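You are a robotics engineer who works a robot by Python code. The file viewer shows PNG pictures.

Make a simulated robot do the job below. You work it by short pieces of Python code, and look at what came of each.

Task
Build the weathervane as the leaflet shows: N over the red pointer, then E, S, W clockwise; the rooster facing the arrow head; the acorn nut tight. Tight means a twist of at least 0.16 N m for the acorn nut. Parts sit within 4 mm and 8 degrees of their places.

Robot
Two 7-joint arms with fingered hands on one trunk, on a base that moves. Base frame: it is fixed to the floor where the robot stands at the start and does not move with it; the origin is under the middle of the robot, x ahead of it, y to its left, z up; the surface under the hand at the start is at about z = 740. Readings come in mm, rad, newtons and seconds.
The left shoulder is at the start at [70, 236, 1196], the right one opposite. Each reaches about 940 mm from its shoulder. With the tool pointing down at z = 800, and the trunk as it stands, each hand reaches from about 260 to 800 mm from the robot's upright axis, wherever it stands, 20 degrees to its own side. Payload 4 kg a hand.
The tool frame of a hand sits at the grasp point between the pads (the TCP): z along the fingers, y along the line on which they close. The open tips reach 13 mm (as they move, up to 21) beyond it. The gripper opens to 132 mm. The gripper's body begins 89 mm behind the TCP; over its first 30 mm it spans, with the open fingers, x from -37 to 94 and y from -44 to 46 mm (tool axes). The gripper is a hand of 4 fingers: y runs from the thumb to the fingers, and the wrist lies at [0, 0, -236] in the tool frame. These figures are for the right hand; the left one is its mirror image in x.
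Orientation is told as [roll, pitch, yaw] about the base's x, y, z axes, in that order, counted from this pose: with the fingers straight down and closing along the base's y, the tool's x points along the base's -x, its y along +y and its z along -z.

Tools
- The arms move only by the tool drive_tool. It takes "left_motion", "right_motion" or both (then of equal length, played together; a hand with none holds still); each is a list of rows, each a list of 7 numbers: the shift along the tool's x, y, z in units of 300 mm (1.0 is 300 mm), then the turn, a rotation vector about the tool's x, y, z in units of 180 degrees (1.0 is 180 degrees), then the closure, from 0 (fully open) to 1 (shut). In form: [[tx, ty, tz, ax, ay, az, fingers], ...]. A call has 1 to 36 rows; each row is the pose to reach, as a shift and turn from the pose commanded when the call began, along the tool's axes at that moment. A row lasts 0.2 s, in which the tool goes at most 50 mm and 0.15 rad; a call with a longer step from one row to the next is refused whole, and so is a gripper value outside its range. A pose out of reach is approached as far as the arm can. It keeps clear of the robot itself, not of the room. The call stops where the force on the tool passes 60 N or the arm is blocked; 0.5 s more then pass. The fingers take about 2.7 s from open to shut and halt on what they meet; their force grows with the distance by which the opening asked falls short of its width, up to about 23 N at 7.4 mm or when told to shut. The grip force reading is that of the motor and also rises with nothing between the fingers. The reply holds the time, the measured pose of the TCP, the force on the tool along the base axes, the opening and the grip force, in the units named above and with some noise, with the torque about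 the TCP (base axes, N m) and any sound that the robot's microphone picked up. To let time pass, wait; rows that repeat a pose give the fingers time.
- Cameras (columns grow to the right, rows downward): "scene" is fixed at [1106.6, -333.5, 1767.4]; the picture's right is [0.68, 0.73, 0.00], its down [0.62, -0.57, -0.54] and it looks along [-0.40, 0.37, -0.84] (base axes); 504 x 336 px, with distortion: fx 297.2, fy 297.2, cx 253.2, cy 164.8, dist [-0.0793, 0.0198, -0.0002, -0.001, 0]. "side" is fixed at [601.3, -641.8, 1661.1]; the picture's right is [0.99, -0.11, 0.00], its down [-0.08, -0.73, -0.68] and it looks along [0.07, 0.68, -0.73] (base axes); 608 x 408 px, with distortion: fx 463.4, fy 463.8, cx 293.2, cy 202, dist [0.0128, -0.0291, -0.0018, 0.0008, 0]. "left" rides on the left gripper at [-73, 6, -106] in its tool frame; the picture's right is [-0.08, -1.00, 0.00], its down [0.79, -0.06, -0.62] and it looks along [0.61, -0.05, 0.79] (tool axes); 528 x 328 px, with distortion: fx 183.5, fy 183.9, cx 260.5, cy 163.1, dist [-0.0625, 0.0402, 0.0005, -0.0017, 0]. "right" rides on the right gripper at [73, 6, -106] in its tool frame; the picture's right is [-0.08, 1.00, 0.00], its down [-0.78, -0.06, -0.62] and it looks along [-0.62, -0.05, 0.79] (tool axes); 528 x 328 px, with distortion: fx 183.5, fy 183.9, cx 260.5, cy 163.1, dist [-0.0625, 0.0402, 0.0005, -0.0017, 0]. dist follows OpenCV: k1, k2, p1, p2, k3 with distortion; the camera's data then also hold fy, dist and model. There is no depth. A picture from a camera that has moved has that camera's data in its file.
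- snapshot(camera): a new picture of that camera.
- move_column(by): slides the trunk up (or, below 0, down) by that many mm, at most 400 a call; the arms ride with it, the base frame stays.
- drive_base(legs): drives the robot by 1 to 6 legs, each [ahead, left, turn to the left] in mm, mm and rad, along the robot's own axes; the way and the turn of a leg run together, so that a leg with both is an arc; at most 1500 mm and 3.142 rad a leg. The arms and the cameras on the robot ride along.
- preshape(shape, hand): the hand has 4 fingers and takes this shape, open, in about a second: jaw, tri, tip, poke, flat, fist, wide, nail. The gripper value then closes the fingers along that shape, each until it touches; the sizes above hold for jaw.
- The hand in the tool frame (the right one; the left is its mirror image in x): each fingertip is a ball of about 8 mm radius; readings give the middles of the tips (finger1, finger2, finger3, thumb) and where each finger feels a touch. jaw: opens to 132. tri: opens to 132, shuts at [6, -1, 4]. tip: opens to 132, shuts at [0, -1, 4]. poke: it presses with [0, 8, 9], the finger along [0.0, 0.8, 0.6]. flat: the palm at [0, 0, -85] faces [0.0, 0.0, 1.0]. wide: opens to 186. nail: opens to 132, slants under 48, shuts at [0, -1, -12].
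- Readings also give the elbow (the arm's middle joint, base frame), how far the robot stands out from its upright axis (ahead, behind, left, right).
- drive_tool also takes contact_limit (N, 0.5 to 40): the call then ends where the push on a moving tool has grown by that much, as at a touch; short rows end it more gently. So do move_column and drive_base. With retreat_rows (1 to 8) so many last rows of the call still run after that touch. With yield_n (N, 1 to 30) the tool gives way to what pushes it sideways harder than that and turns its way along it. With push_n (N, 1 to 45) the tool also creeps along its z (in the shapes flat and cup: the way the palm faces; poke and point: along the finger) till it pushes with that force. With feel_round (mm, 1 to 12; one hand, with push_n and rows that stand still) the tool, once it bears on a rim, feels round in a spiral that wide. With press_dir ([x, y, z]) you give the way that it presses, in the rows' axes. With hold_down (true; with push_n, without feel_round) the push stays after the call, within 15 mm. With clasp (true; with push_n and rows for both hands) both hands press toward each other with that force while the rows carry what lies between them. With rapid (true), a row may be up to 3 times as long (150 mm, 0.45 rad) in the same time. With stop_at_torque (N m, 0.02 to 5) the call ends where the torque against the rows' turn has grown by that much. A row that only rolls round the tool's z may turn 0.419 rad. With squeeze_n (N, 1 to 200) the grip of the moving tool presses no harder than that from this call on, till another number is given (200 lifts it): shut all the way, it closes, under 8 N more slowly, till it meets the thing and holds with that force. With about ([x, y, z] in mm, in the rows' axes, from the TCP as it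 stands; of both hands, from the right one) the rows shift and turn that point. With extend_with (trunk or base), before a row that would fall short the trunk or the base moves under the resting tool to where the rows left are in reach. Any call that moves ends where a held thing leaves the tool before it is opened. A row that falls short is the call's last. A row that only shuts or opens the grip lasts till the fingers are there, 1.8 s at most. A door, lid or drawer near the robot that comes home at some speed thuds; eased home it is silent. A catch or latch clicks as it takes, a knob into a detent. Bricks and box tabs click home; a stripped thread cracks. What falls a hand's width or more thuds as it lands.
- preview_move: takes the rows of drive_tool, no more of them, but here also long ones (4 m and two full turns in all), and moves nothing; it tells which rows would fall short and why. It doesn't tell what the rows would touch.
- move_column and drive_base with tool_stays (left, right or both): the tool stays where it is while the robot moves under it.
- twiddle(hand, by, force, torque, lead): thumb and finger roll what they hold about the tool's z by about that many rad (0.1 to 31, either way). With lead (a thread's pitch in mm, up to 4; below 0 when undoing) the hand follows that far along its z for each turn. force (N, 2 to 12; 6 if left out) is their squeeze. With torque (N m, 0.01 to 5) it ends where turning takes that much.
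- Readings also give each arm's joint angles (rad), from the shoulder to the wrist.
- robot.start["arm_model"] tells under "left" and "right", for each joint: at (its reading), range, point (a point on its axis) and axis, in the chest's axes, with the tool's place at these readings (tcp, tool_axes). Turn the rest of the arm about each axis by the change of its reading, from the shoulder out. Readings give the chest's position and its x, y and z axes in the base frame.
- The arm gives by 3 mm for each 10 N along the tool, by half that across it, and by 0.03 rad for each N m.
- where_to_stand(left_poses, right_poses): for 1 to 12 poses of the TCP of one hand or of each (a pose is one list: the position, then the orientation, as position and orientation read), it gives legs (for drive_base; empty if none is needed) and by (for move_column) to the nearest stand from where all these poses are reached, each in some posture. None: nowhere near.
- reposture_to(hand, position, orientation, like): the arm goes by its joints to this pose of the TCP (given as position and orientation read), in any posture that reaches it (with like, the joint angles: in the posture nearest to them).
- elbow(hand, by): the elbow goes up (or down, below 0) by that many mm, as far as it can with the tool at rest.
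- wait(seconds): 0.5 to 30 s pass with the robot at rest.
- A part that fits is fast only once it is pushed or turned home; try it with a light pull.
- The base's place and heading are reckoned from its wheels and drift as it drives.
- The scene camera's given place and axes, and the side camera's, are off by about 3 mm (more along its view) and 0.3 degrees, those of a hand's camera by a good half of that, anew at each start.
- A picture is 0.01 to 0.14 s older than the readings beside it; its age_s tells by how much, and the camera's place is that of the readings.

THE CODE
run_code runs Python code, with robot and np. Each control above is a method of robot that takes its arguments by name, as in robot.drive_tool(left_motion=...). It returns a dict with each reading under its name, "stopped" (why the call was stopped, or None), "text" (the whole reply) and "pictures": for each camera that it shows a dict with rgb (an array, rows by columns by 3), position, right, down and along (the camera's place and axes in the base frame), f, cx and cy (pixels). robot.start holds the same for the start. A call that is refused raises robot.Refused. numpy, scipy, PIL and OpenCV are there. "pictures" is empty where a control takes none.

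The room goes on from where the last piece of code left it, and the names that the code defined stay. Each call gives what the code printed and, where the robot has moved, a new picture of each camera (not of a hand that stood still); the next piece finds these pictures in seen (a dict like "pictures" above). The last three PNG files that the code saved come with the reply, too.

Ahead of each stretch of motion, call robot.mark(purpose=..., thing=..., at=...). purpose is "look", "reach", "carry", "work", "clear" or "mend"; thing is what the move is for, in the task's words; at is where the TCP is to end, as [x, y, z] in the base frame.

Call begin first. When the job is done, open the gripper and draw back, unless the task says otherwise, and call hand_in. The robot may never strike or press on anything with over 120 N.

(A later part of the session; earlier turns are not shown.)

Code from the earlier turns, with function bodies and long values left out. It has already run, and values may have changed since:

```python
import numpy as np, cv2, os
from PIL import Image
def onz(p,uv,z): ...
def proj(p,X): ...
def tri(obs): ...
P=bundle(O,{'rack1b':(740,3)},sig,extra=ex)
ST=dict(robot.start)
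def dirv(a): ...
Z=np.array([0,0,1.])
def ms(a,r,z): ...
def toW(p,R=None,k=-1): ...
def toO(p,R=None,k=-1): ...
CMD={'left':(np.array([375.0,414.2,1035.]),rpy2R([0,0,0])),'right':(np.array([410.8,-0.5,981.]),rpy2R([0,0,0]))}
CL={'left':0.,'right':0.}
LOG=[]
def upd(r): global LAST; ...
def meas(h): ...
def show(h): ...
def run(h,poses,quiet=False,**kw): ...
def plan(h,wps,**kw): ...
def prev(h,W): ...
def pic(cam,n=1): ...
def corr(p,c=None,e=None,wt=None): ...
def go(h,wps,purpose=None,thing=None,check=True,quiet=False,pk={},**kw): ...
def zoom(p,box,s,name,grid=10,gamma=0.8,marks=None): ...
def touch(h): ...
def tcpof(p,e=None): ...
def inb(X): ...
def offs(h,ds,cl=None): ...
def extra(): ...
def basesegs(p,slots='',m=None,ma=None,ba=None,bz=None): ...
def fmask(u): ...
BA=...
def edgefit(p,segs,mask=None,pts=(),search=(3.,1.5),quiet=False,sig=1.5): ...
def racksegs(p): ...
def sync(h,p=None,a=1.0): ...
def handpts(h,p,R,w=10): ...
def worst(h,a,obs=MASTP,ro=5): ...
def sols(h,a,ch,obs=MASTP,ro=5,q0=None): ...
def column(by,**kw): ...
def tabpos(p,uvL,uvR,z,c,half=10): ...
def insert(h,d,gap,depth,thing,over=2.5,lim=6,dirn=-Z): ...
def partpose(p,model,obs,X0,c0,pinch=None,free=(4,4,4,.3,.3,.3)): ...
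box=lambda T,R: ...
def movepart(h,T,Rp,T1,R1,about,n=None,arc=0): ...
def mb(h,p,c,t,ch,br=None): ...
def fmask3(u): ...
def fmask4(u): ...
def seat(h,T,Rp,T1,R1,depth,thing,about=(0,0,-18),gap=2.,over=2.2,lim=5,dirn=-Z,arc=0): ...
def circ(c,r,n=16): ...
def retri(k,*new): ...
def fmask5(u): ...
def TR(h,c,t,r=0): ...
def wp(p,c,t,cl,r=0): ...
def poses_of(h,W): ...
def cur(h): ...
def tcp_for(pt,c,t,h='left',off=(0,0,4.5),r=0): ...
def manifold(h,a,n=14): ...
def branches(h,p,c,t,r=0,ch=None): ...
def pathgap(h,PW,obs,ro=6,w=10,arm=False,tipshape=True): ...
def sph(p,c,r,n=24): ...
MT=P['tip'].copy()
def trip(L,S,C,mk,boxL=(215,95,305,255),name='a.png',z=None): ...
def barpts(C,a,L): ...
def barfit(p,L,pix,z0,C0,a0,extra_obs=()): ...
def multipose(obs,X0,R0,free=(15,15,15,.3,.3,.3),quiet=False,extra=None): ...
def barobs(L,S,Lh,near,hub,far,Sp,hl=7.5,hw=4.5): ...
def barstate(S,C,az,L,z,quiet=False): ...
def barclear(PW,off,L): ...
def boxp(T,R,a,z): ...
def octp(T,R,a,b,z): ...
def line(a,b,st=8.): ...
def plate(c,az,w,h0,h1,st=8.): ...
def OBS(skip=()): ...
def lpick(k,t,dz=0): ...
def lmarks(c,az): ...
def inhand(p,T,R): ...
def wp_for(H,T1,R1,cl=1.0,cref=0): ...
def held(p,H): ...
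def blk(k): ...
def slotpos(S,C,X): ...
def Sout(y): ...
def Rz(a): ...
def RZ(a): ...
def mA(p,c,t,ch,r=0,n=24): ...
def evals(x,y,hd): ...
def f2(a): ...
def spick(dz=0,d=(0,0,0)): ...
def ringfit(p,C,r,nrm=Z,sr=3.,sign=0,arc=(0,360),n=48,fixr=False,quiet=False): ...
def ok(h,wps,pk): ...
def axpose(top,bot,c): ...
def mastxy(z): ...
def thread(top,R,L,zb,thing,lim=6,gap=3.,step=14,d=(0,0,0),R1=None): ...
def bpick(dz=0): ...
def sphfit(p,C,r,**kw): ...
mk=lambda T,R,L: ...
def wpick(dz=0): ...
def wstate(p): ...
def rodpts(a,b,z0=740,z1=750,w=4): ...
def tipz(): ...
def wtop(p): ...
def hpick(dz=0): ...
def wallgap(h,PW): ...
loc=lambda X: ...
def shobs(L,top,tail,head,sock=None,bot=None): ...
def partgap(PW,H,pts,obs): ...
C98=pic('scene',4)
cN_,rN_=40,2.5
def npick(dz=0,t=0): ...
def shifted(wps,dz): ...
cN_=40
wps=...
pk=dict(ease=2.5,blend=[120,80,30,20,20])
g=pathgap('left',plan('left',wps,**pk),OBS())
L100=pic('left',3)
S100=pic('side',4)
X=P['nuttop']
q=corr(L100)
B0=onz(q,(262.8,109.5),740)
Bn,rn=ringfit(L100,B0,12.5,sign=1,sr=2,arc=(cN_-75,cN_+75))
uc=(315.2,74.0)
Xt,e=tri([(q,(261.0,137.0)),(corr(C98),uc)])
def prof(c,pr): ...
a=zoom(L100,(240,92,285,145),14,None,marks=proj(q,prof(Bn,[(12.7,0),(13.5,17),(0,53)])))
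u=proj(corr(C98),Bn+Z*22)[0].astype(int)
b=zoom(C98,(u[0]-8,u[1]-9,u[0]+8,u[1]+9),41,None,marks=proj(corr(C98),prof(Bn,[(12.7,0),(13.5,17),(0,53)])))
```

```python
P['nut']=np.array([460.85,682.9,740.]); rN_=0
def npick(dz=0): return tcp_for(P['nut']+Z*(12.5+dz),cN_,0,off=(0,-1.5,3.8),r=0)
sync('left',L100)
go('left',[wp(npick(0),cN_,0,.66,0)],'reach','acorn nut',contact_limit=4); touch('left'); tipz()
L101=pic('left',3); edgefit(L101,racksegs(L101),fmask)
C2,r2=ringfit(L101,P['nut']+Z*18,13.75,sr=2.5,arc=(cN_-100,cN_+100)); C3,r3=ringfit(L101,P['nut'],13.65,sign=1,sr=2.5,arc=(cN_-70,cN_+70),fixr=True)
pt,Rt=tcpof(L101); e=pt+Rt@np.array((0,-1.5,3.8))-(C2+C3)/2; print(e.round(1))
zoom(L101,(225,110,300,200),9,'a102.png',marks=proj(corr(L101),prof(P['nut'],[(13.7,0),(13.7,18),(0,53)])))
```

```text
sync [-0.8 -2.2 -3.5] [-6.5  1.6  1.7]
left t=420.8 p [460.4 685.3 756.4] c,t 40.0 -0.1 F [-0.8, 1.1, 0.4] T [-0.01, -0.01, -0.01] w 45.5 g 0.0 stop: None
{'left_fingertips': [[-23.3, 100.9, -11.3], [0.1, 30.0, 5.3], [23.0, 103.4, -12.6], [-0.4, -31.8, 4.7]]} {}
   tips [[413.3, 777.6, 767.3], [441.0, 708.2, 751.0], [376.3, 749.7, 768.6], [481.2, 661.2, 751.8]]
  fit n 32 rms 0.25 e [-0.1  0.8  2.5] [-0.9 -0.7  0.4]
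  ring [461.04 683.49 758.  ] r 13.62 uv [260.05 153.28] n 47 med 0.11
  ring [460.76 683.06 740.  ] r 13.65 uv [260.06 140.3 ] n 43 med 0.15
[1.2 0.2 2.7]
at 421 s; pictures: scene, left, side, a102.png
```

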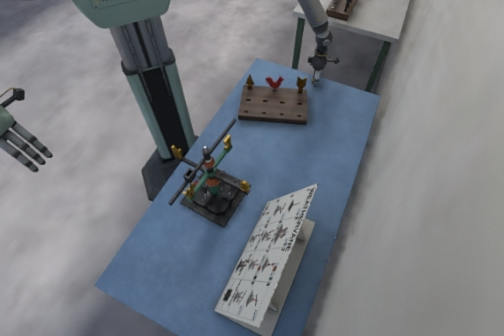

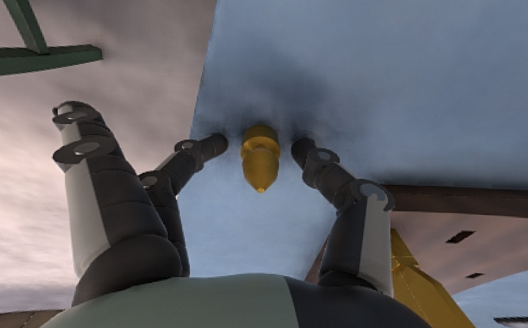

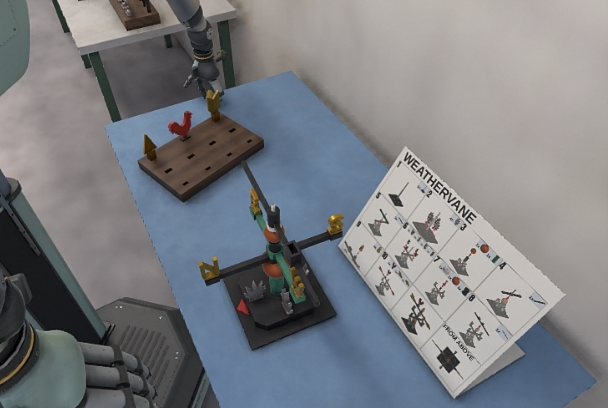

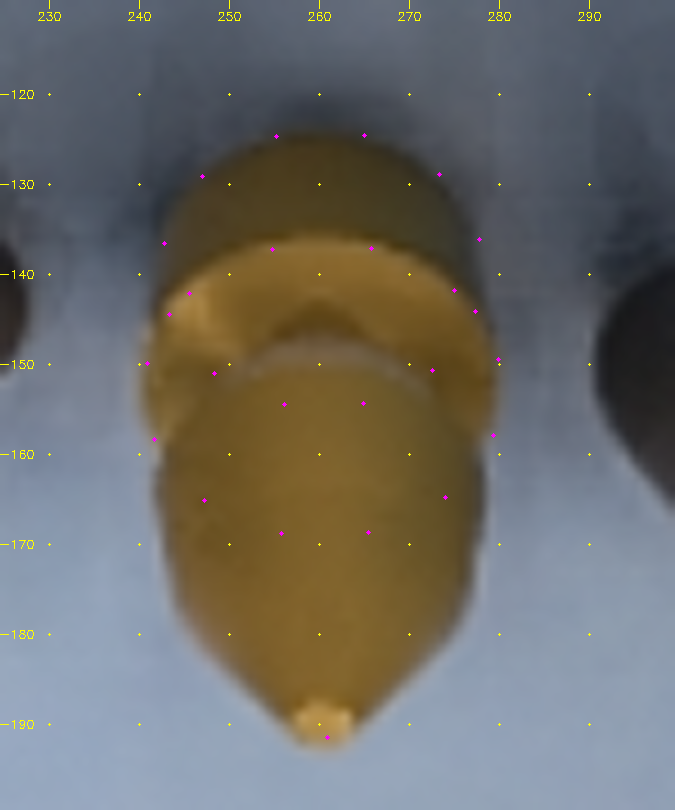

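```python
p,R=toW(*CMD['left']); e[2]=-0.5
robot.mark(purpose='reach',thing='acorn nut: pinch',at=[float(a) for a in toO(p-e)])
run('left',[(p-e,R,.70),(p-e,R,1.0)],squeeze_n=200); touch('left')
L102=pic('left',3); edgefit(L102,racksegs(L102),fmask)
C2,r2=ringfit(L102,P['nut']+Z*18,13.7,sr=2.5,arc=(cN_-60,cN_+60),fixr=True); C3,r3=ringfit(L102,P['nut'],13.65,sign=1,sr=2.5,arc=(cN_-55,cN_+55),fixr=True)
N0=(C2-Z*18+C3)/2; HNu=inhand(L102,N0,RZ(cN_)); print(HNu[0].round(1))
zoom(L102,(225,110,300,200),9,'a103.png',marks=proj(corr(L102),prof(N0,[(13.7,0),(13.7,18),(0,52.5)])))
cT=40; hov=wp_for(HNu,MT+Z*8,RZ(cT),cref=cT); print(np.round(hov,1))
w0=cur('left')
wps=[wp(w0[:3]+Z*140+[5,-5,0],cN_,0,1,0),wp((590,380,1010),cN_,0,1,0),wp((640,20,1110),cT,hov[4],1,hov[6]),wp(np.array(hov[:3])+Z*26+[2,8,0],hov[3],hov[4],1,hov[6]),hov]
pk=dict(ease=3,blend=[60,120,50,20,20])
PW=plan('left',wps,**pk); SHO=np.array(line(ms(108,-190,1003),ms(108,168,1010))+line(ms(0,0,1000),ms(0,0,1031)))
print(pathgap('left',PW,np.r_[OBS(),SHO],w=26)); prev('left',np.r_[PW,[np.r_[np.array(hov[:3])-Z*28,hov[3:]]]])
```

```text
left t=422.7 p [460.1 684.9 757.5] c,t 40.0 0.1 F [0.0, 0.2, -0.5] T [0.01, -0.02, 0.0] w 25.0 g 22.4 stop: None
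{'left_fingertips': [[-22.7, 88.5, -2.1], [0.9, 17.1, 3.9], [22.3, 93.2, -5.1], [-0.6, -21.0, 3.1]], 'left_touch': [None, [1.2, 12.1, 3.4], None, [-0.5, -14.9, 3.3]]} {}
  fit n 32 rms 0.22 e [-0.  -0.5  2.7] [-0.1 -0.6  0.3]
  ring [459.22 683.46 758.  ] r 13.70 uv [259.87 152.29] n 48 med 0.16
  ring [461.07 681.98 740.  ] r 13.65 uv [262.87 138.57] n 34 med 0.23
[ 0.2 -1.8 16.1]
[ 6.2070e+02 -8.2700e+01  1.0751e+03  4.0100e+01  1.0000e-01  1.0000e+00
 -2.0000e-01]
[71, 71, 69, 78, 72, 55, 50, 58, 74, 86, 110, 139, 168, 200, 179, 149, 121, 94, 72, 68, 73, 77, 49, 34, 19, 15]
27 rows: every row is in reach
left fingertips at the last pose, as now bent (base frame): [[582.0, -2.0, 1049.0], [610.0, -72.0, 1045.0], [544.0, -28.0, 1053.0], [635.0, -101.0, 1046.0]]
at 423 s; pictures: scene, left, side, a103.png
```

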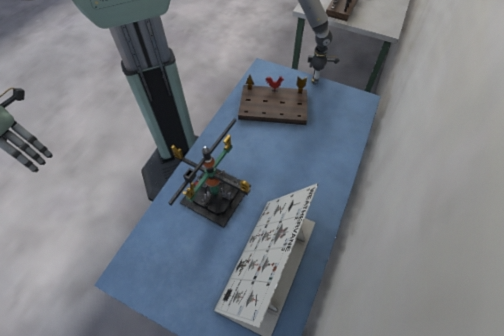

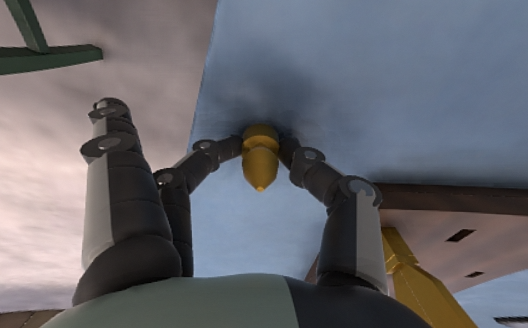

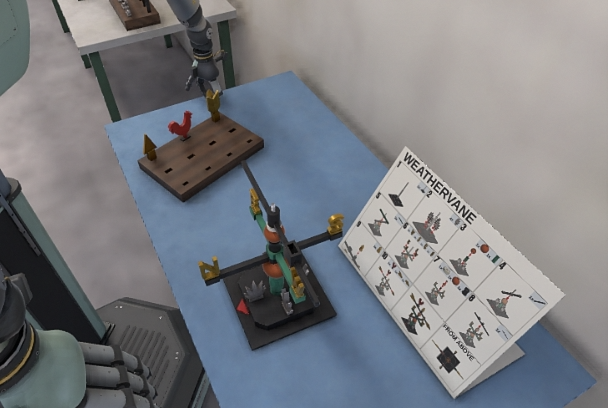

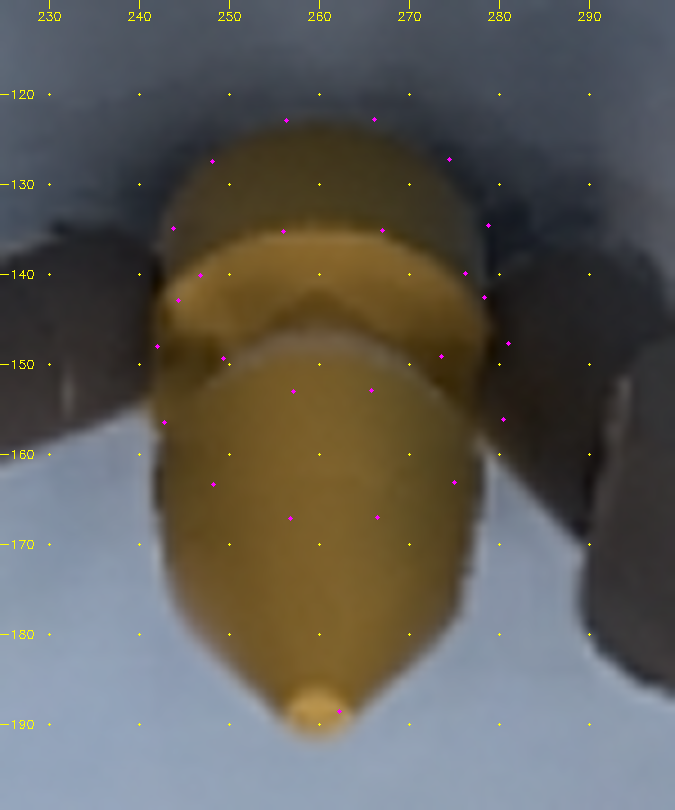

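```python
N0=C2-Z*18; HNu=inhand(L102,N0,RZ(cN_)); print(HNu[0].round(1))
hov=wp_for(HNu,MT+Z*8,RZ(cT),cref=cT)
wps[2:]=[wp((640,20,1110),cT,hov[4],1,hov[6]),wp(np.array(hov[:3])+Z*26+[2,8,0],hov[3],hov[4],1,hov[6]),hov]
go('left',wps,'carry','acorn nut to the threaded tip',pk=pk); touch('left'); print(ST['left_joint angles'],[l for l in LAST['text'].split('\n') if 'allow' in l])
L103=pic('left',3); S103=pic('side',4); C103=pic('scene',4)
edgefit(L103,basesegs(L103,''),fmask)
T,R=held(L103,HNu); print(inb(T),inb(MT))
NP=[(13.7,0),(13.7,18),(0,52)]
a=zoom(L103,(225,100,300,200),7,None,marks=proj(corr(L103),prof(T,NP)+[MT]+circ(mastxy(1031),12,12)))
u=proj(corr(S103),MT+Z*15)[0].astype(int); b=zoom(S103,(u[0]-17,u[1]-25,u[0]+17,u[1]+25),14,None,marks=proj(corr(S103),prof(T,NP)+[MT]),gamma=.7)
u=proj(corr(C103),MT+Z*15)[0].astype(int); c=zoom(C103,(u[0]-11,u[1]-17,u[0]+11,u[1]+18),20,None,marks=proj(corr(C103),prof(T,NP)+[MT]),gamma=.7)
Image.fromarray(np.hstack([a[:700],b[:700],c[:700]])).save('a104.png')
```

```text
[ 0.4 -0.6 16.1]
left t=428.9 p [ 621.   -84.2 1076.8] c,t 40.0 0.1 F [-0.2, -0.7, -0.8] T [0.01, 0.0, 0.01] w 23.8 g 9.8 stop: None
{'left_fingertips': [[-22.9, 76.9, 3.6], [-0.1, 18.2, 5.0], [23.6, 77.5, 4.0], [-0.6, -21.0, 3.1]], 'left_touch': [None, [0.8, 12.1, 4.1], None, [-0.9, -16.1, 3.4]]} {}
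[1.782, 0.319, -1.967, 1.649, -1.227, 0.168, -0.778] ["left joints allow a turn about the tool's z of: [2.443, -3.84]"]
  fit n 48 rms 0.78 e [-0.3 -1.   1.7] [ 0.5 -1.1  1.9]
[ 5.20000e-01 -2.25000e+00  1.05978e+03] [ 3.30000e-01 -4.60000e-01  1.05091e+03]
at 429 s; pictures: scene, left, side, a104.png
```

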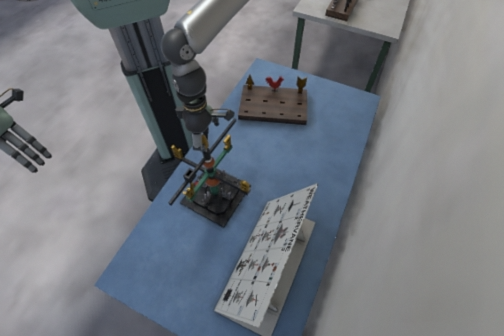

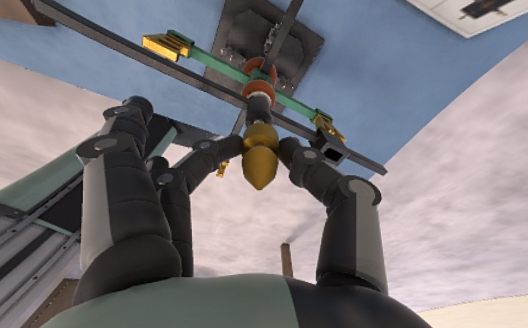

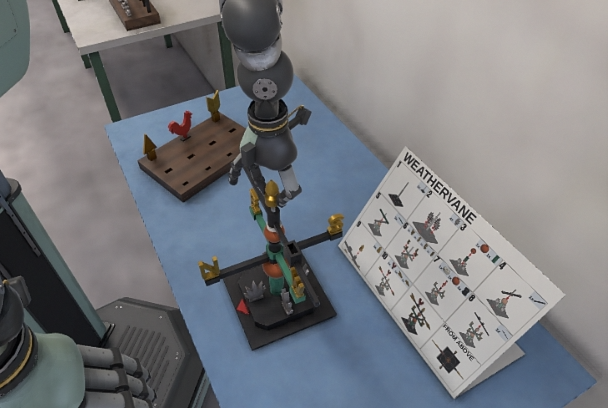

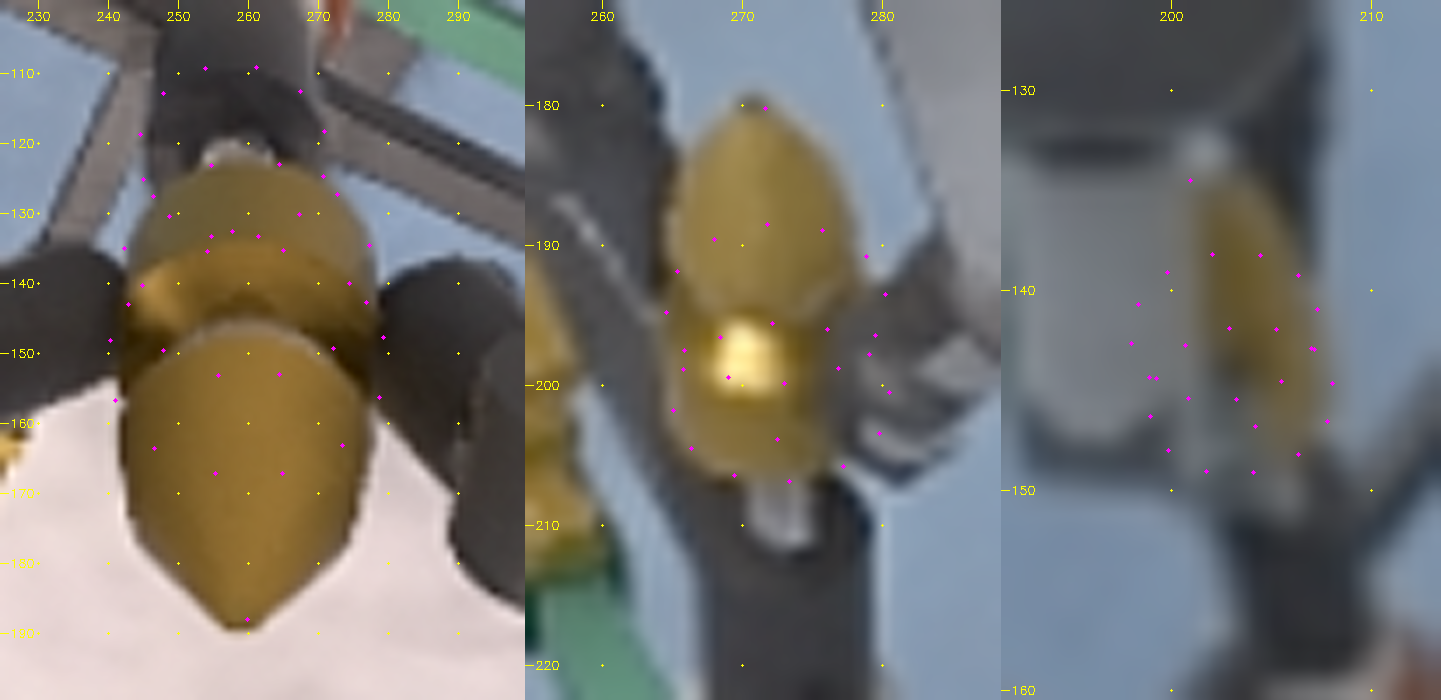

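```python
L103.pop('e',None)
wash=ringfit(L103,mastxy(1031),12,sr=2.5,arc=(cT-70,cT+70),fixr=True) if False else None
g=L103['f32']; row=g[120:122,248:270].mean((0,2)); print(row.round())
edgefit(L103,basesegs(L103,''),fmask,search=(2.,1.))
q=corr(L103); T,R=held(L103,HNu)
C2,r2=ringfit(L103,T+Z*17.6,13.7,sr=2,arc=(cT-50,cT+50),fixr=True); C3,r3=ringfit(L103,T-Z*.4,13.65,sr=2,arc=(cT-70,cT+70),fixr=True)
print('hand: base',inb(C3),'rim',inb(C2),'tip',inb(onz(q,(258.8,187.3),T[2]+51.6)))
print('mast pred',proj(q,[mastxy(z) for z in(970,997,1031,1036)]).round(1))
u1,r1=sphfit(L103,mastxy(969.8),20,sr=2,arc=(0,360))
Bs,_=ringfit(S103,T,13.65,sr=1.5,arc=(-175,-105),fixr=True); print('side base',inb(Bs))
gs=S103['f32']; 
for v in (184,188,202): print(v,(gs[v,260:284,0]-gs[v,260:284,2]).round())
print('pred axis',proj(corr(S103),[T+Z*h for h in(0,18,30,40,52)]).round(2))
zoom(L103,(230,50,290,135),11,'a105.png',gamma=.6,marks=proj(q,sph(L103,mastxy(969.8),20)+circ(mastxy(1031),12,12)+circ(mastxy(1036),4,8)))
```

```text
[ 48.  47.  41.  33.  29.  31.  65.  91. 103. 103. 110.  87.  75.  65.
  56.  47.  22.  28.  36.  44.  54.  53.]
  fit n 42 rms 0.05 e [-0.3  0.2  0.3] [-0.5 -0.4 -0.3]
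  ring [ 622.77  -85.75 1079.34] r 13.70 uv [259.83 151.47] n 46 med 0.10
  ring [ 622.75  -86.15 1061.34] r 13.65 uv [260.17 138.48] n 45 med 0.11
hand: base [ 6.20000e-01 -2.57000e+00  1.06134e+03] rim [ 7.70000e-01 -2.19000e+00  1.07934e+03] tip [ 3.00000e-01 -1.78000e+00  1.11334e+03]
mast pred [[258.1  98. ]
 [258.  106.5]
 [257.8 120.6]
 [257.8 123. ]]
  ring [622.2  -83.33 969.49] r 19.42 uv [257.93  97.04] n 41 med 0.34
  ring [ 621.55  -87.95 1061.74] r 13.65 uv [272.29 201.32] n 48 med 0.10
side base [  -1.07   -3.91 1061.74]
184 [ -4.  -4.  -4.  -2.   0.   8.  26.  48.  67.  78.  81.  78.  74.  70.
  62.  48.  22. -10. -35. -46. -49. -45. -34. -22.]
188 [ -6.  -6.  -5.  -0.  13.  37.  60.  74.  79.  80.  80.  78.  74.  70.
  67.  65.  58.  37.   3. -29. -46. -49. -44. -34.]
202 [-27. -19.  -8.   0.  12.  29.  47.  60.  68.  72.  73.  71.  66.  58.
  47.  32.  15.   3.  -2.  -4.  -4.  -5.  -5.  -6.]
pred axis [[272.72 200.49]
 [272.34 193.46]
 [272.08 188.64]
 [271.86 184.54]
 [271.59 179.51]]
at 429 s; pictures: a105.png
```

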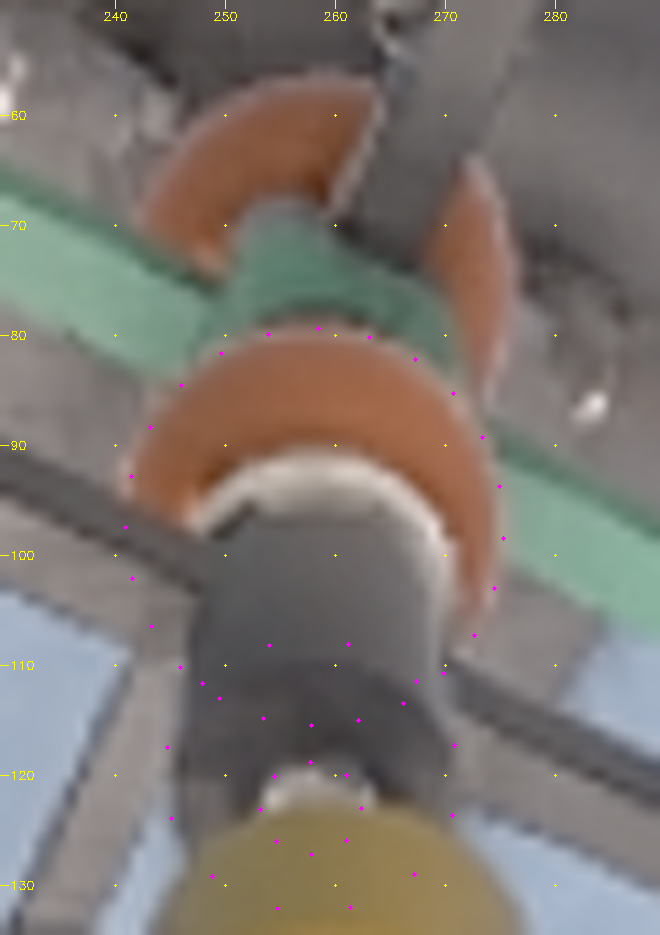

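```python
d=dirv(BA)*0.3+dirv(BA+90)*1.8; p0=toW(*meas('left'))[0]
robot.mark(purpose='carry',thing='acorn nut onto the thread',at=[float(a) for a in toO(p0+d-Z*14)])
run('left',offs('left',[d-Z*3,d-Z*7,d-Z*9.5,d-Z*11.5,d-Z*13.5,d-Z*15.5,d-Z*17.5,d-Z*19.5,d-Z*21.5]),contact_limit=4); extra(); touch('left')
L104=pic('left',3); S104=pic('side',4); edgefit(L104,basesegs(L104,''),fmask,search=(2.,1.))
def nutpose(L,T):
    C2,r2=ringfit(L,T+Z*18,13.7,sr=2,arc=(cT-50,cT+50),fixr=True,quiet=True); C3,r3=ringfit(L,T,13.65,sr=2,arc=(cT-70,cT+70),fixr=True,quiet=True); print('  base',inb(C3),'rim',inb(C2))
T,R=held(L104,HNu); nutpose(L104,T-Z*.4)
def nutpic(L,S,T,name):
    a=zoom(L,(225,100,300,200),7,None,marks=proj(corr(L),prof(T,NP)))
    u=proj(corr(S),MT+Z*15)[0].astype(int); b=zoom(S,(u[0]-20,u[1]-22,u[0]+20,u[1]+28),14,None,marks=proj(corr(S),prof(T,NP)+circ(mastxy(1035),12,12)),gamma=.7)
    Image.fromarray(np.hstack([a[:700],b[:700]])).save(name)
nutpic(L104,S104,T,'a106.png')
```

```text
left t=431.3 p [ 620.8  -81.4 1059.7] c,t 40.0 0.1 F [-0.4, -2.1, 0.9] T [0.03, 0.0, -0.03] w 23.3 g 14.1 stop: stopped in row 9 (left hand): the force on the tool changed by as much as was asked; the commanded pose now lies on the row's line, as far along as the tool got
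    ["stopped in row 9 (left hand): the force on the tool changed by as much as was asked; the commanded pose now lies on the row's line, as far along as the tool got"]
{'left_fingertips': [[-22.9, 76.9, 3.6], [0.3, 17.2, 4.7], [23.6, 77.5, 4.0], [0.0, -21.3, 2.9]], 'left_touch': [None, [1.0, 12.6, 5.0], None, [-0.9, -14.7, 3.4]]} {}
  fit n 43 rms 0.09 e [ 1.   0.2 -0.1] [-0.3  1.3  0.4]
  base [2.70000e-01 1.70000e-01 1.04267e+03] rim [7.60000e-01 4.00000e-01 1.06067e+03]
at 431 s; pictures: scene, left, side, a106.png
```

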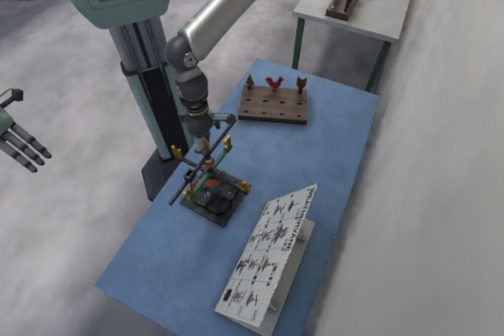

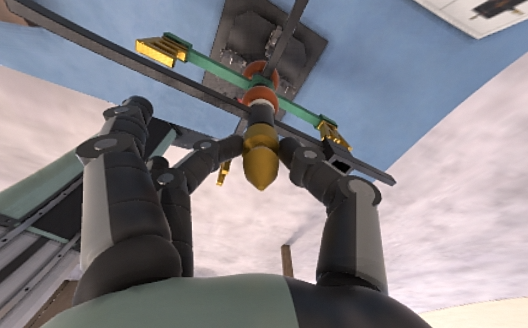

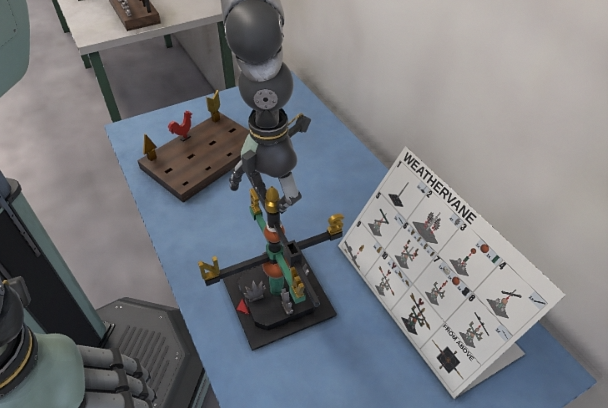

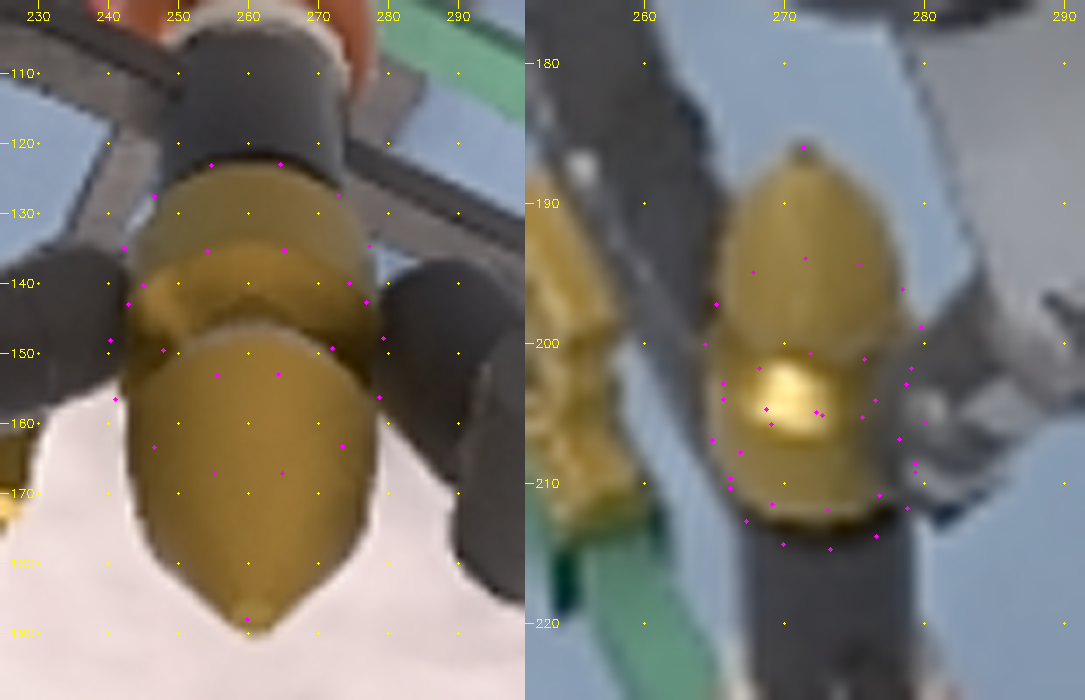

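```python
p,R=toW(*CMD['left']); p=p+np.array([-0.1,-0.7,0])
robot.mark(purpose='work',thing='screw the acorn nut on',at=[float(a) for a in toO(p-Z*7)])
run('left',[(p,R,1.0)]*4,push_n=3); extra(); touch('left')
L105=pic('left',3); edgefit(L105,basesegs(L105,''),fmask,search=(2.,1.)); T,R=held(L105,HNu); nutpose(L105,T-Z*.4)
r=upd(robot.twiddle(hand='left',by=6.28,force=8,torque=0.2,lead=1.5)); print('\n'.join(l for l in r['text'].split('\n') if not l.startswith('right_')))
CMD['left']=meas('left')
L106=pic('left',3); S106=pic('side',4); edgefit(L106,basesegs(L106,''),fmask,search=(2.,1.))
nutpic(L106,S106,mastxy(1042.7),'a107.png')
```

```text
left t=432.6 p [ 622.6  -81.3 1058.8] c,t 40.2 0.2 F [-0.7, -1.7, 2.1] T [0.02, 0.04, -0.03] w 23.3 g 23.2 stop: None
    ['left_mean force: [-1.12, -1.04, 2.12]']
{'left_fingertips': [[-22.9, 76.9, 3.6], [-0.3, 16.3, 3.3], [23.6, 77.5, 4.0], [0.0, -21.1, 3.1]], 'left_touch': [None, [0.9, 12.1, 4.9], None, [-0.3, -14.2, 3.3]]} {}
  fit n 43 rms 0.10 e [0.  0.5 0.6] [-1.4  0.1 -0.1]
  base [ 5.00000e-01 -2.80000e-01  1.04279e+03] rim [7.90000e-01 1.00000e-01 1.06079e+03]
clock: 461.6
left_position: [621.6, -86.5, 1058.2]
left_orientation: [-0.006, 0.003, 0.692]
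left_contact_force: [0.3, -0.7, 0.3]
left_mean force: [0.23, 0.32, 0.13]
left_torque: [0.02, 0.01, -0.01]
left_width: 32.7
left_grip_force: 0.0
left_shape: tip
left_fingertips: [[-22.6, 98.9, -8.9], [0.2, 24.9, 4.5], [22.7, 103.1, -12.9], [0.6, -25.8, 3.9]]
left_joint angles: [1.595, 0.36, -1.751, 1.599, -1.389, 0.014, -0.86]
left_elbow: [591.2, 194.6, 1423.2]
trunk travel left (down, up): [-900.0, 40.0]
robot x, y, heading: [95.1, 20.8, -0.348]
stands out: [597.0, 288.0, 398.0, 614.0]
chest position: [98.6, 21.9, 1420.7]
chest axes: [[0.9396, -0.3424, -0.0036], [0.3424, 0.9396, 0.0011], [0.003, -0.0023, 1.0]]
fingers rolled: 6.283
strokes: 4
  fit n 42 rms 0.12 e [ 0.8  0.2 -0. ] [-0.4  1.1  0.3]
at 462 s; pictures: scene, left, side, a107.png
```

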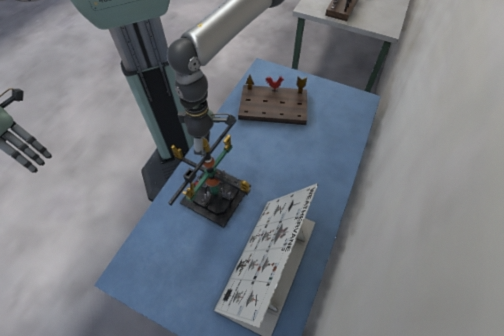

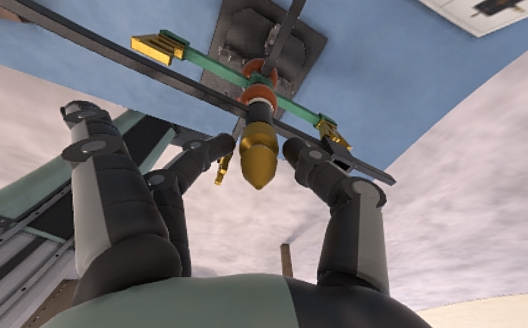

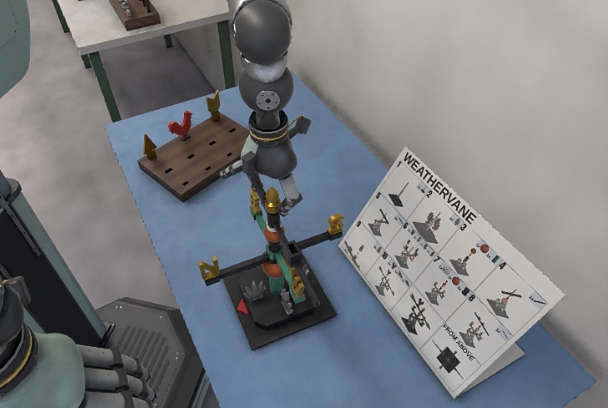

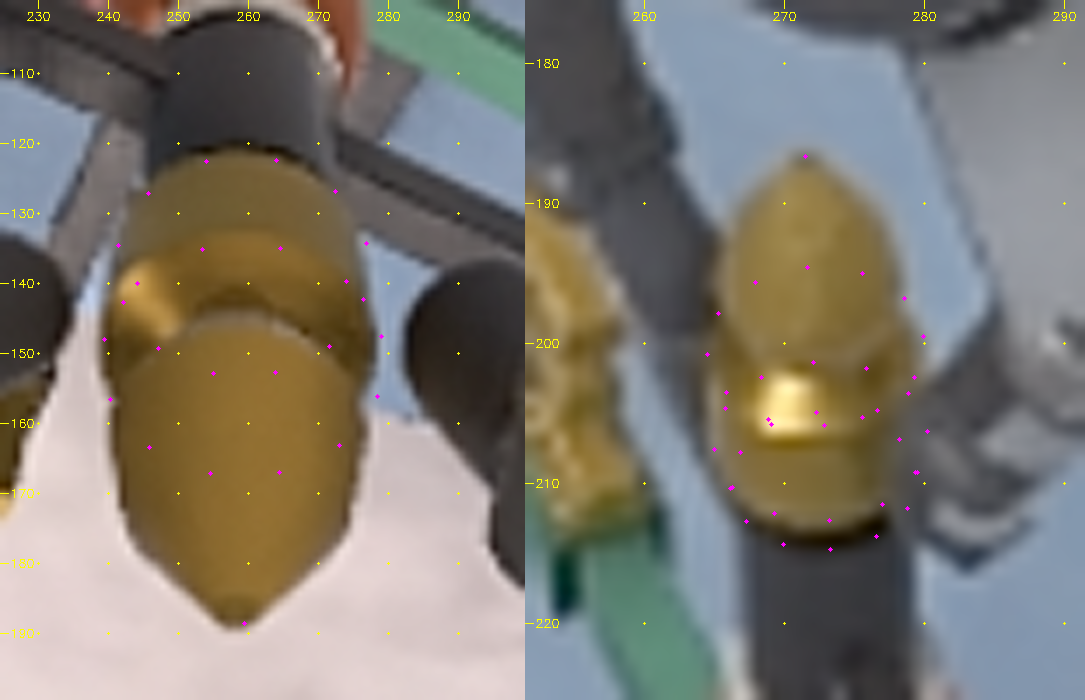

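```python
import inspect
robot.mark(purpose='work',thing='acorn nut',at=[621.6,-86.5,1052.0])
r=upd(robot.twiddle(hand='left',by=18.0,force=8,torque=0.2,lead=1.25))
CMD['left']=meas('left'); CL['left']=0.75
print(r['text'])
L107=pic('left',4); S107=pic('side',6)
T=np.r_[mastxy(1040)[:2],1038.0]
nutpic(L107,S107,T,'nut107.png')
```

```text
clock: 524.5
left_position: [620.4, -86.7, 1053.7]
left_orientation: [0.001, -0.004, -1.41]
left_contact_force: [-0.1, 0.5, -0.6]
left_mean force: [0.24, 0.32, -0.25]
left_torque: [0.03, 0.01, -0.02]
left_width: 31.1
left_grip_force: 0.2
left_shape: tip
left_fingertips: [[-22.9, 101.9, -12.6], [0.4, 24.1, 5.8], [23.3, 101.2, -11.9], [0.6, -25.8, 3.9]]
left_joint angles: [1.698, 0.332, -1.911, 1.625, -1.258, 0.098, -2.915]
left_elbow: [587.8, 186.6, 1450.4]
right_position: [398.2, -481.8, 1189.9]
right_orientation: [-0.003, 0.0, -1.218]
right_contact_force: [-0.1, -0.2, -0.8]
right_mean force: [-0.14, -0.02, -0.13]
right_torque: [-0.02, 0.04, 0.0]
right_width: 132.3
right_grip_force: 0.1
right_shape: jaw
right_fingertips: [[23.2, 74.0, 4.9], [-0.2, 73.1, 4.2], [-22.9, 74.4, 5.2], [-0.2, -75.1, 3.9]]
right_joint angles: [2.334, 1.077, -2.269, 2.002, -1.428, 0.3, 1.695]
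right_elbow: [118.1, -547.4, 1529.1]
trunk travel left (down, up): [-899.0, 41.0]
robot x, y, heading: [95.1, 20.8, -0.348]
stands out: [647.0, 288.0, 394.0, 614.0]
chest position: [98.4, 21.4, 1417.0]
chest axes: [[0.9396, -0.3424, -0.0036], [0.3424, 0.9396, 0.0012], [0.003, -0.0023, 1.0]]
fingers rolled: 17.802
strokes: 7
at 525 s; pictures: scene, left, side, nut107.png
```

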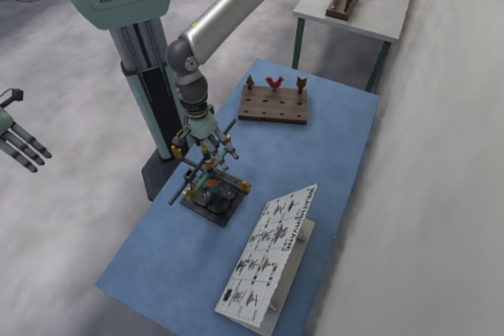

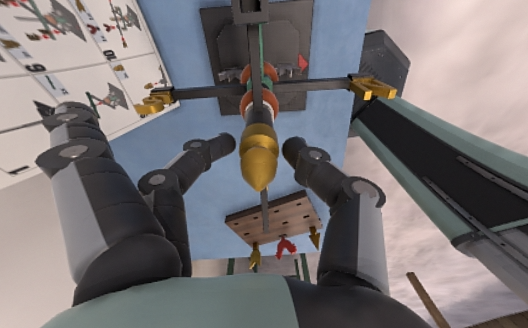

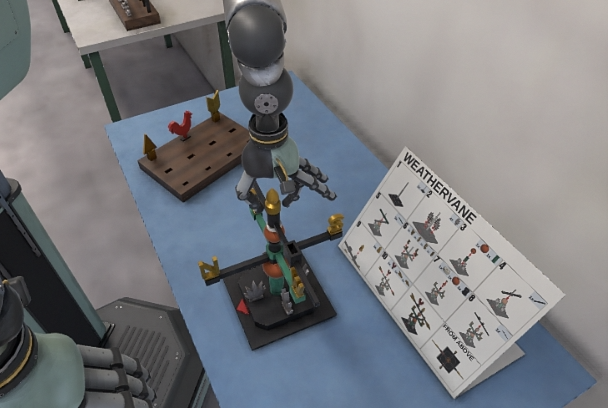

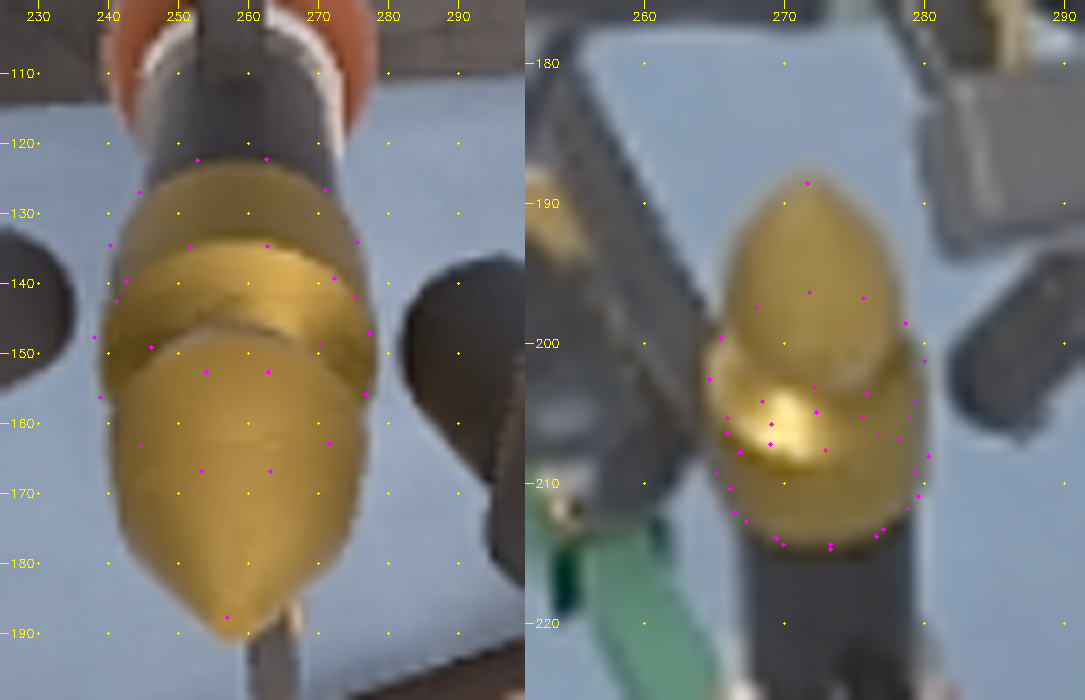

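```python
print(r['stopped'], [k for k in r.keys()])
print(cur('left'))
cT=float(cur('left')[3])
for z in (1037,1038,1039,1040): nutpose(L107,np.r_[mastxy(1040)[:2],z])
zoom(S107,(230,160,340,290),8,'s107z.png',gamma=.7)
```

```text
None ['stopped', 'text', 'clock', 'left_position', 'left_orientation', 'left_contact_force', 'left_mean force', 'left_torque', 'left_width', 'left_grip_force', 'left_shape', 'left_fingertips', 'left_joint angles', 'left_elbow', 'right_position', 'right_orientation', 'right_contact_force', 'right_mean force', 'right_torque', 'right_width', 'right_grip_force', 'right_shape', 'right_fingertips', 'right_joint angles', 'right_elbow', 'trunk travel left (down, up)', 'robot x, y, heading', 'stands out', 'chest position', 'chest axes', 'fingers rolled', 'strokes', 'pictures']
[ 6.20535206e+02 -8.36386588e+01  1.05370000e+03 -8.03314314e+01
  2.29183233e-01  7.50000000e-01  5.72953211e-02]
  base [-4.000e-02  5.600e-01  1.037e+03] rim [-1.600e-01  1.800e-01  1.055e+03]
  base [-7.000e-02  1.100e-01  1.038e+03] rim [-2.000e-01 -3.500e-01  1.056e+03]
  base [-9.000e-02 -3.600e-01  1.039e+03] rim [-2.300e-01 -9.000e-01  1.057e+03]
  base [-1.30e-01 -8.20e-01  1.04e+03] rim [-2.600e-01 -1.440e+00  1.058e+03]
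at 525 s; pictures: s107z.png
```

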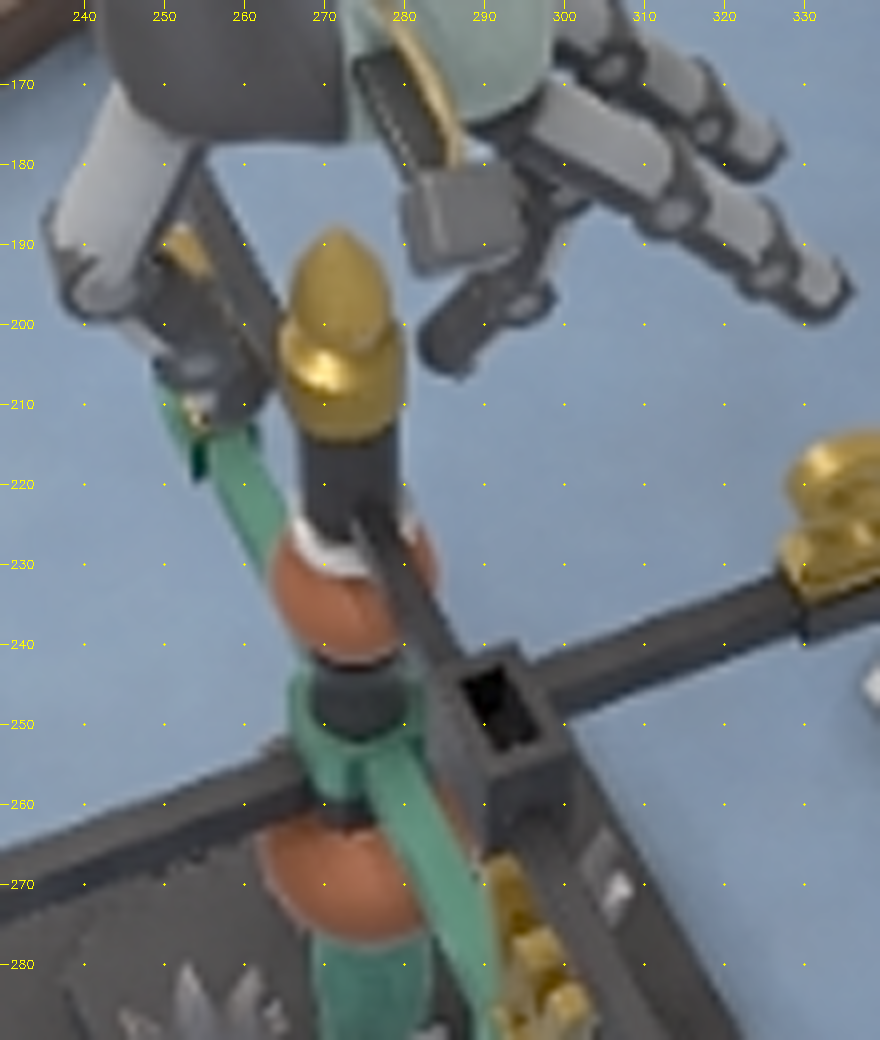

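```python
robot.mark(purpose='work',thing='acorn nut',at=[620.6,-86.6,1050.0])
r=upd(robot.twiddle(hand='left',by=22.0,force=8,torque=0.2,lead=1.25))
CMD['left']=meas('left'); CL['left']=0.75
print(r['stopped']); print('\n'.join(l for l in r['text'].split('\n') if not l.startswith('right')))
L108=pic('left',4); S108=pic('side',6)
cT=float(cur('left')[3]); print(cur('left'))
T=np.r_[mastxy(1040)[:2],1036.0]
for z in (1034,1035,1036,1037): nutpose(L108,np.r_[mastxy(1040)[:2],z])
nutpic(L108,S108,T,'nut108.png')
```

```text
the twist at the wrist rose to the torque asked for
clock: 576.2
left_position: [632.9, -96.9, 1053.3]
left_orientation: [0.002, -0.018, 1.011]
left_contact_force: [1.0, -0.2, 0.8]
left_mean force: [-0.44, -0.66, -0.05]
left_torque: [-0.02, 0.0, 0.05]
left_width: 54.5
left_grip_force: 0.0
left_shape: tip
left_fingertips: [[-22.8, 99.6, -8.9], [0.0, 36.8, 4.4], [23.7, 97.6, -8.3], [-0.3, -35.5, 3.7]]
left_joint angles: [1.58, 0.307, -1.728, 1.51, -1.429, 0.007, -0.581]
left_elbow: [587.0, 175.5, 1415.2]
trunk travel left (down, up): [-894.0, 46.0]
robot x, y, heading: [94.8, 24.1, -0.35]
stands out: [619.0, 288.0, 381.0, 613.0]
chest position: [99.5, 20.9, 1414.9]
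chest axes: [[0.9401, -0.341, -0.0037], [0.341, 0.9401, 0.0012], [0.003, -0.0024, 1.0]]
fingers rolled: 4.677
strokes: 5
stopped: the twist at the wrist rose to the torque asked for
[ 6.33115880e+02 -9.37389873e+01  1.05330000e+03  5.83834842e+01
  1.03132609e+00  7.50000000e-01  1.14572996e-01]
  base [  -1.21   -0.   1034.  ] rim [-1.150e+00  2.000e-02  1.052e+03]
  base [-8.400e-01  1.800e-01  1.035e+03] rim [-7.300e-01  2.600e-01  1.053e+03]
  base [-4.600e-01  3.800e-01  1.036e+03] rim [-2.900e-01  4.900e-01  1.054e+03]
  base [-1.000e-01  5.800e-01  1.037e+03] rim [1.300e-01 7.400e-01 1.055e+03]
at 576 s; pictures: scene, left, side, nut108.png
```

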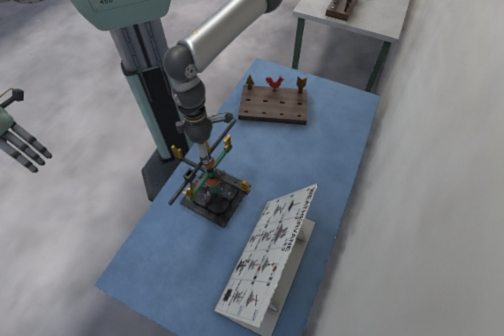

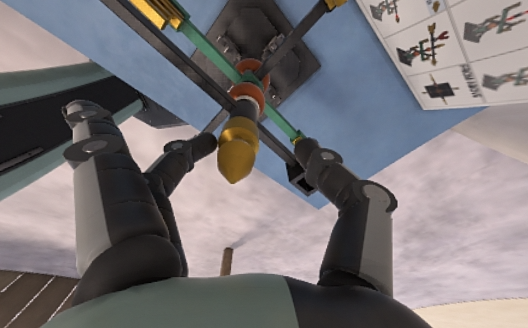

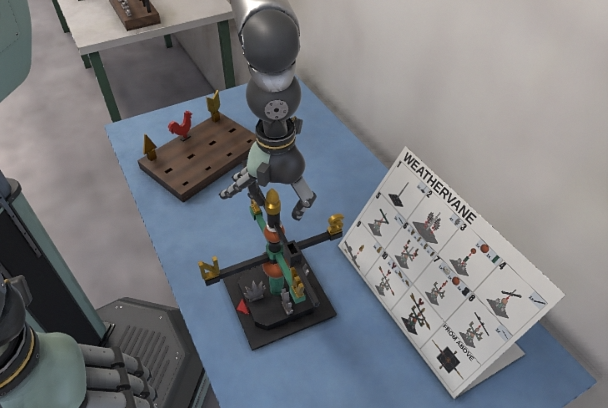

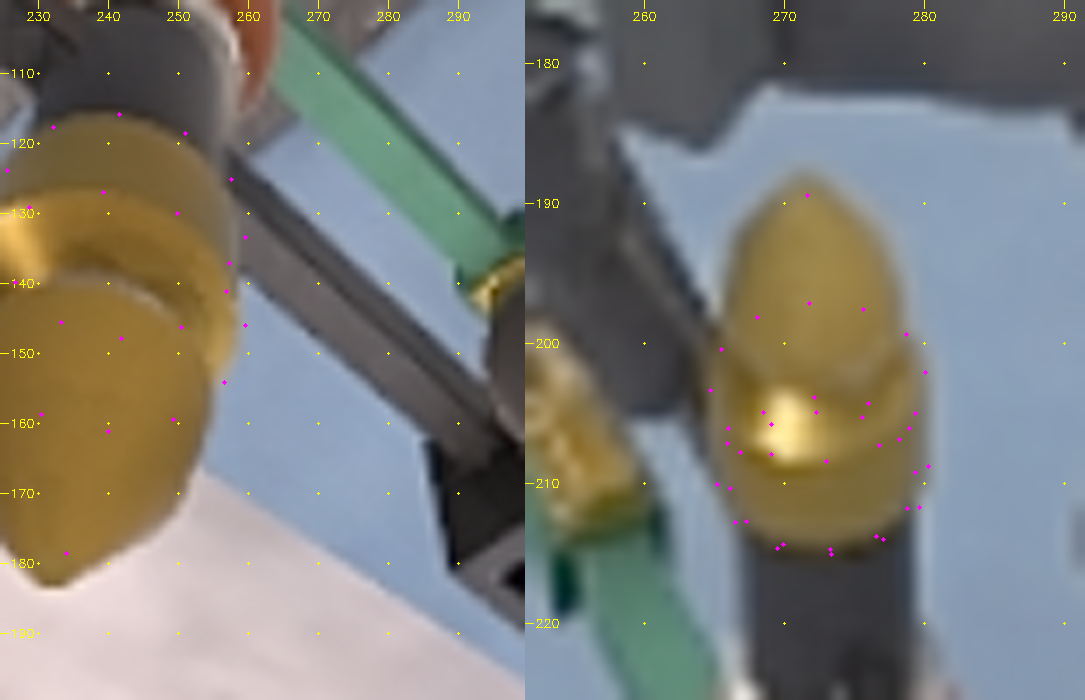

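```python
print([ (l['clock'],l['robot x, y, heading']) for l in LOG[-14:]])
a=zoom(S107,(190,170,360,360),5,None,gamma=.7); b=zoom(S108,(190,170,360,360),5,None,gamma=.7)
Image.fromarray(np.hstack([a,b])).save('cmp108.png')
zoom(L108,(120,0,400,220),4,'l108z.png',gamma=.8)
```

```text
[(398.2, [95.1, 20.8, -0.348]), (403.7, [95.1, 20.8, -0.348]), (407.9, [95.1, 20.8, -0.348]), (408.6, [95.1, 20.8, -0.348]), (411.8, [95.1, 20.8, -0.348]), (418.0, [95.1, 20.8, -0.348]), (420.8, [95.1, 20.8, -0.348]), (422.7, [95.1, 20.8, -0.348]), (428.9, [95.1, 20.8, -0.348]), (431.3, [95.1, 20.8, -0.348]), (432.6, [95.1, 20.9, -0.348]), (461.6, [95.1, 20.8, -0.348]), (524.5, [95.1, 20.8, -0.348]), (576.2, [94.8, 24.1, -0.35])]
at 576 s; pictures: cmp108.png, l108z.png
```

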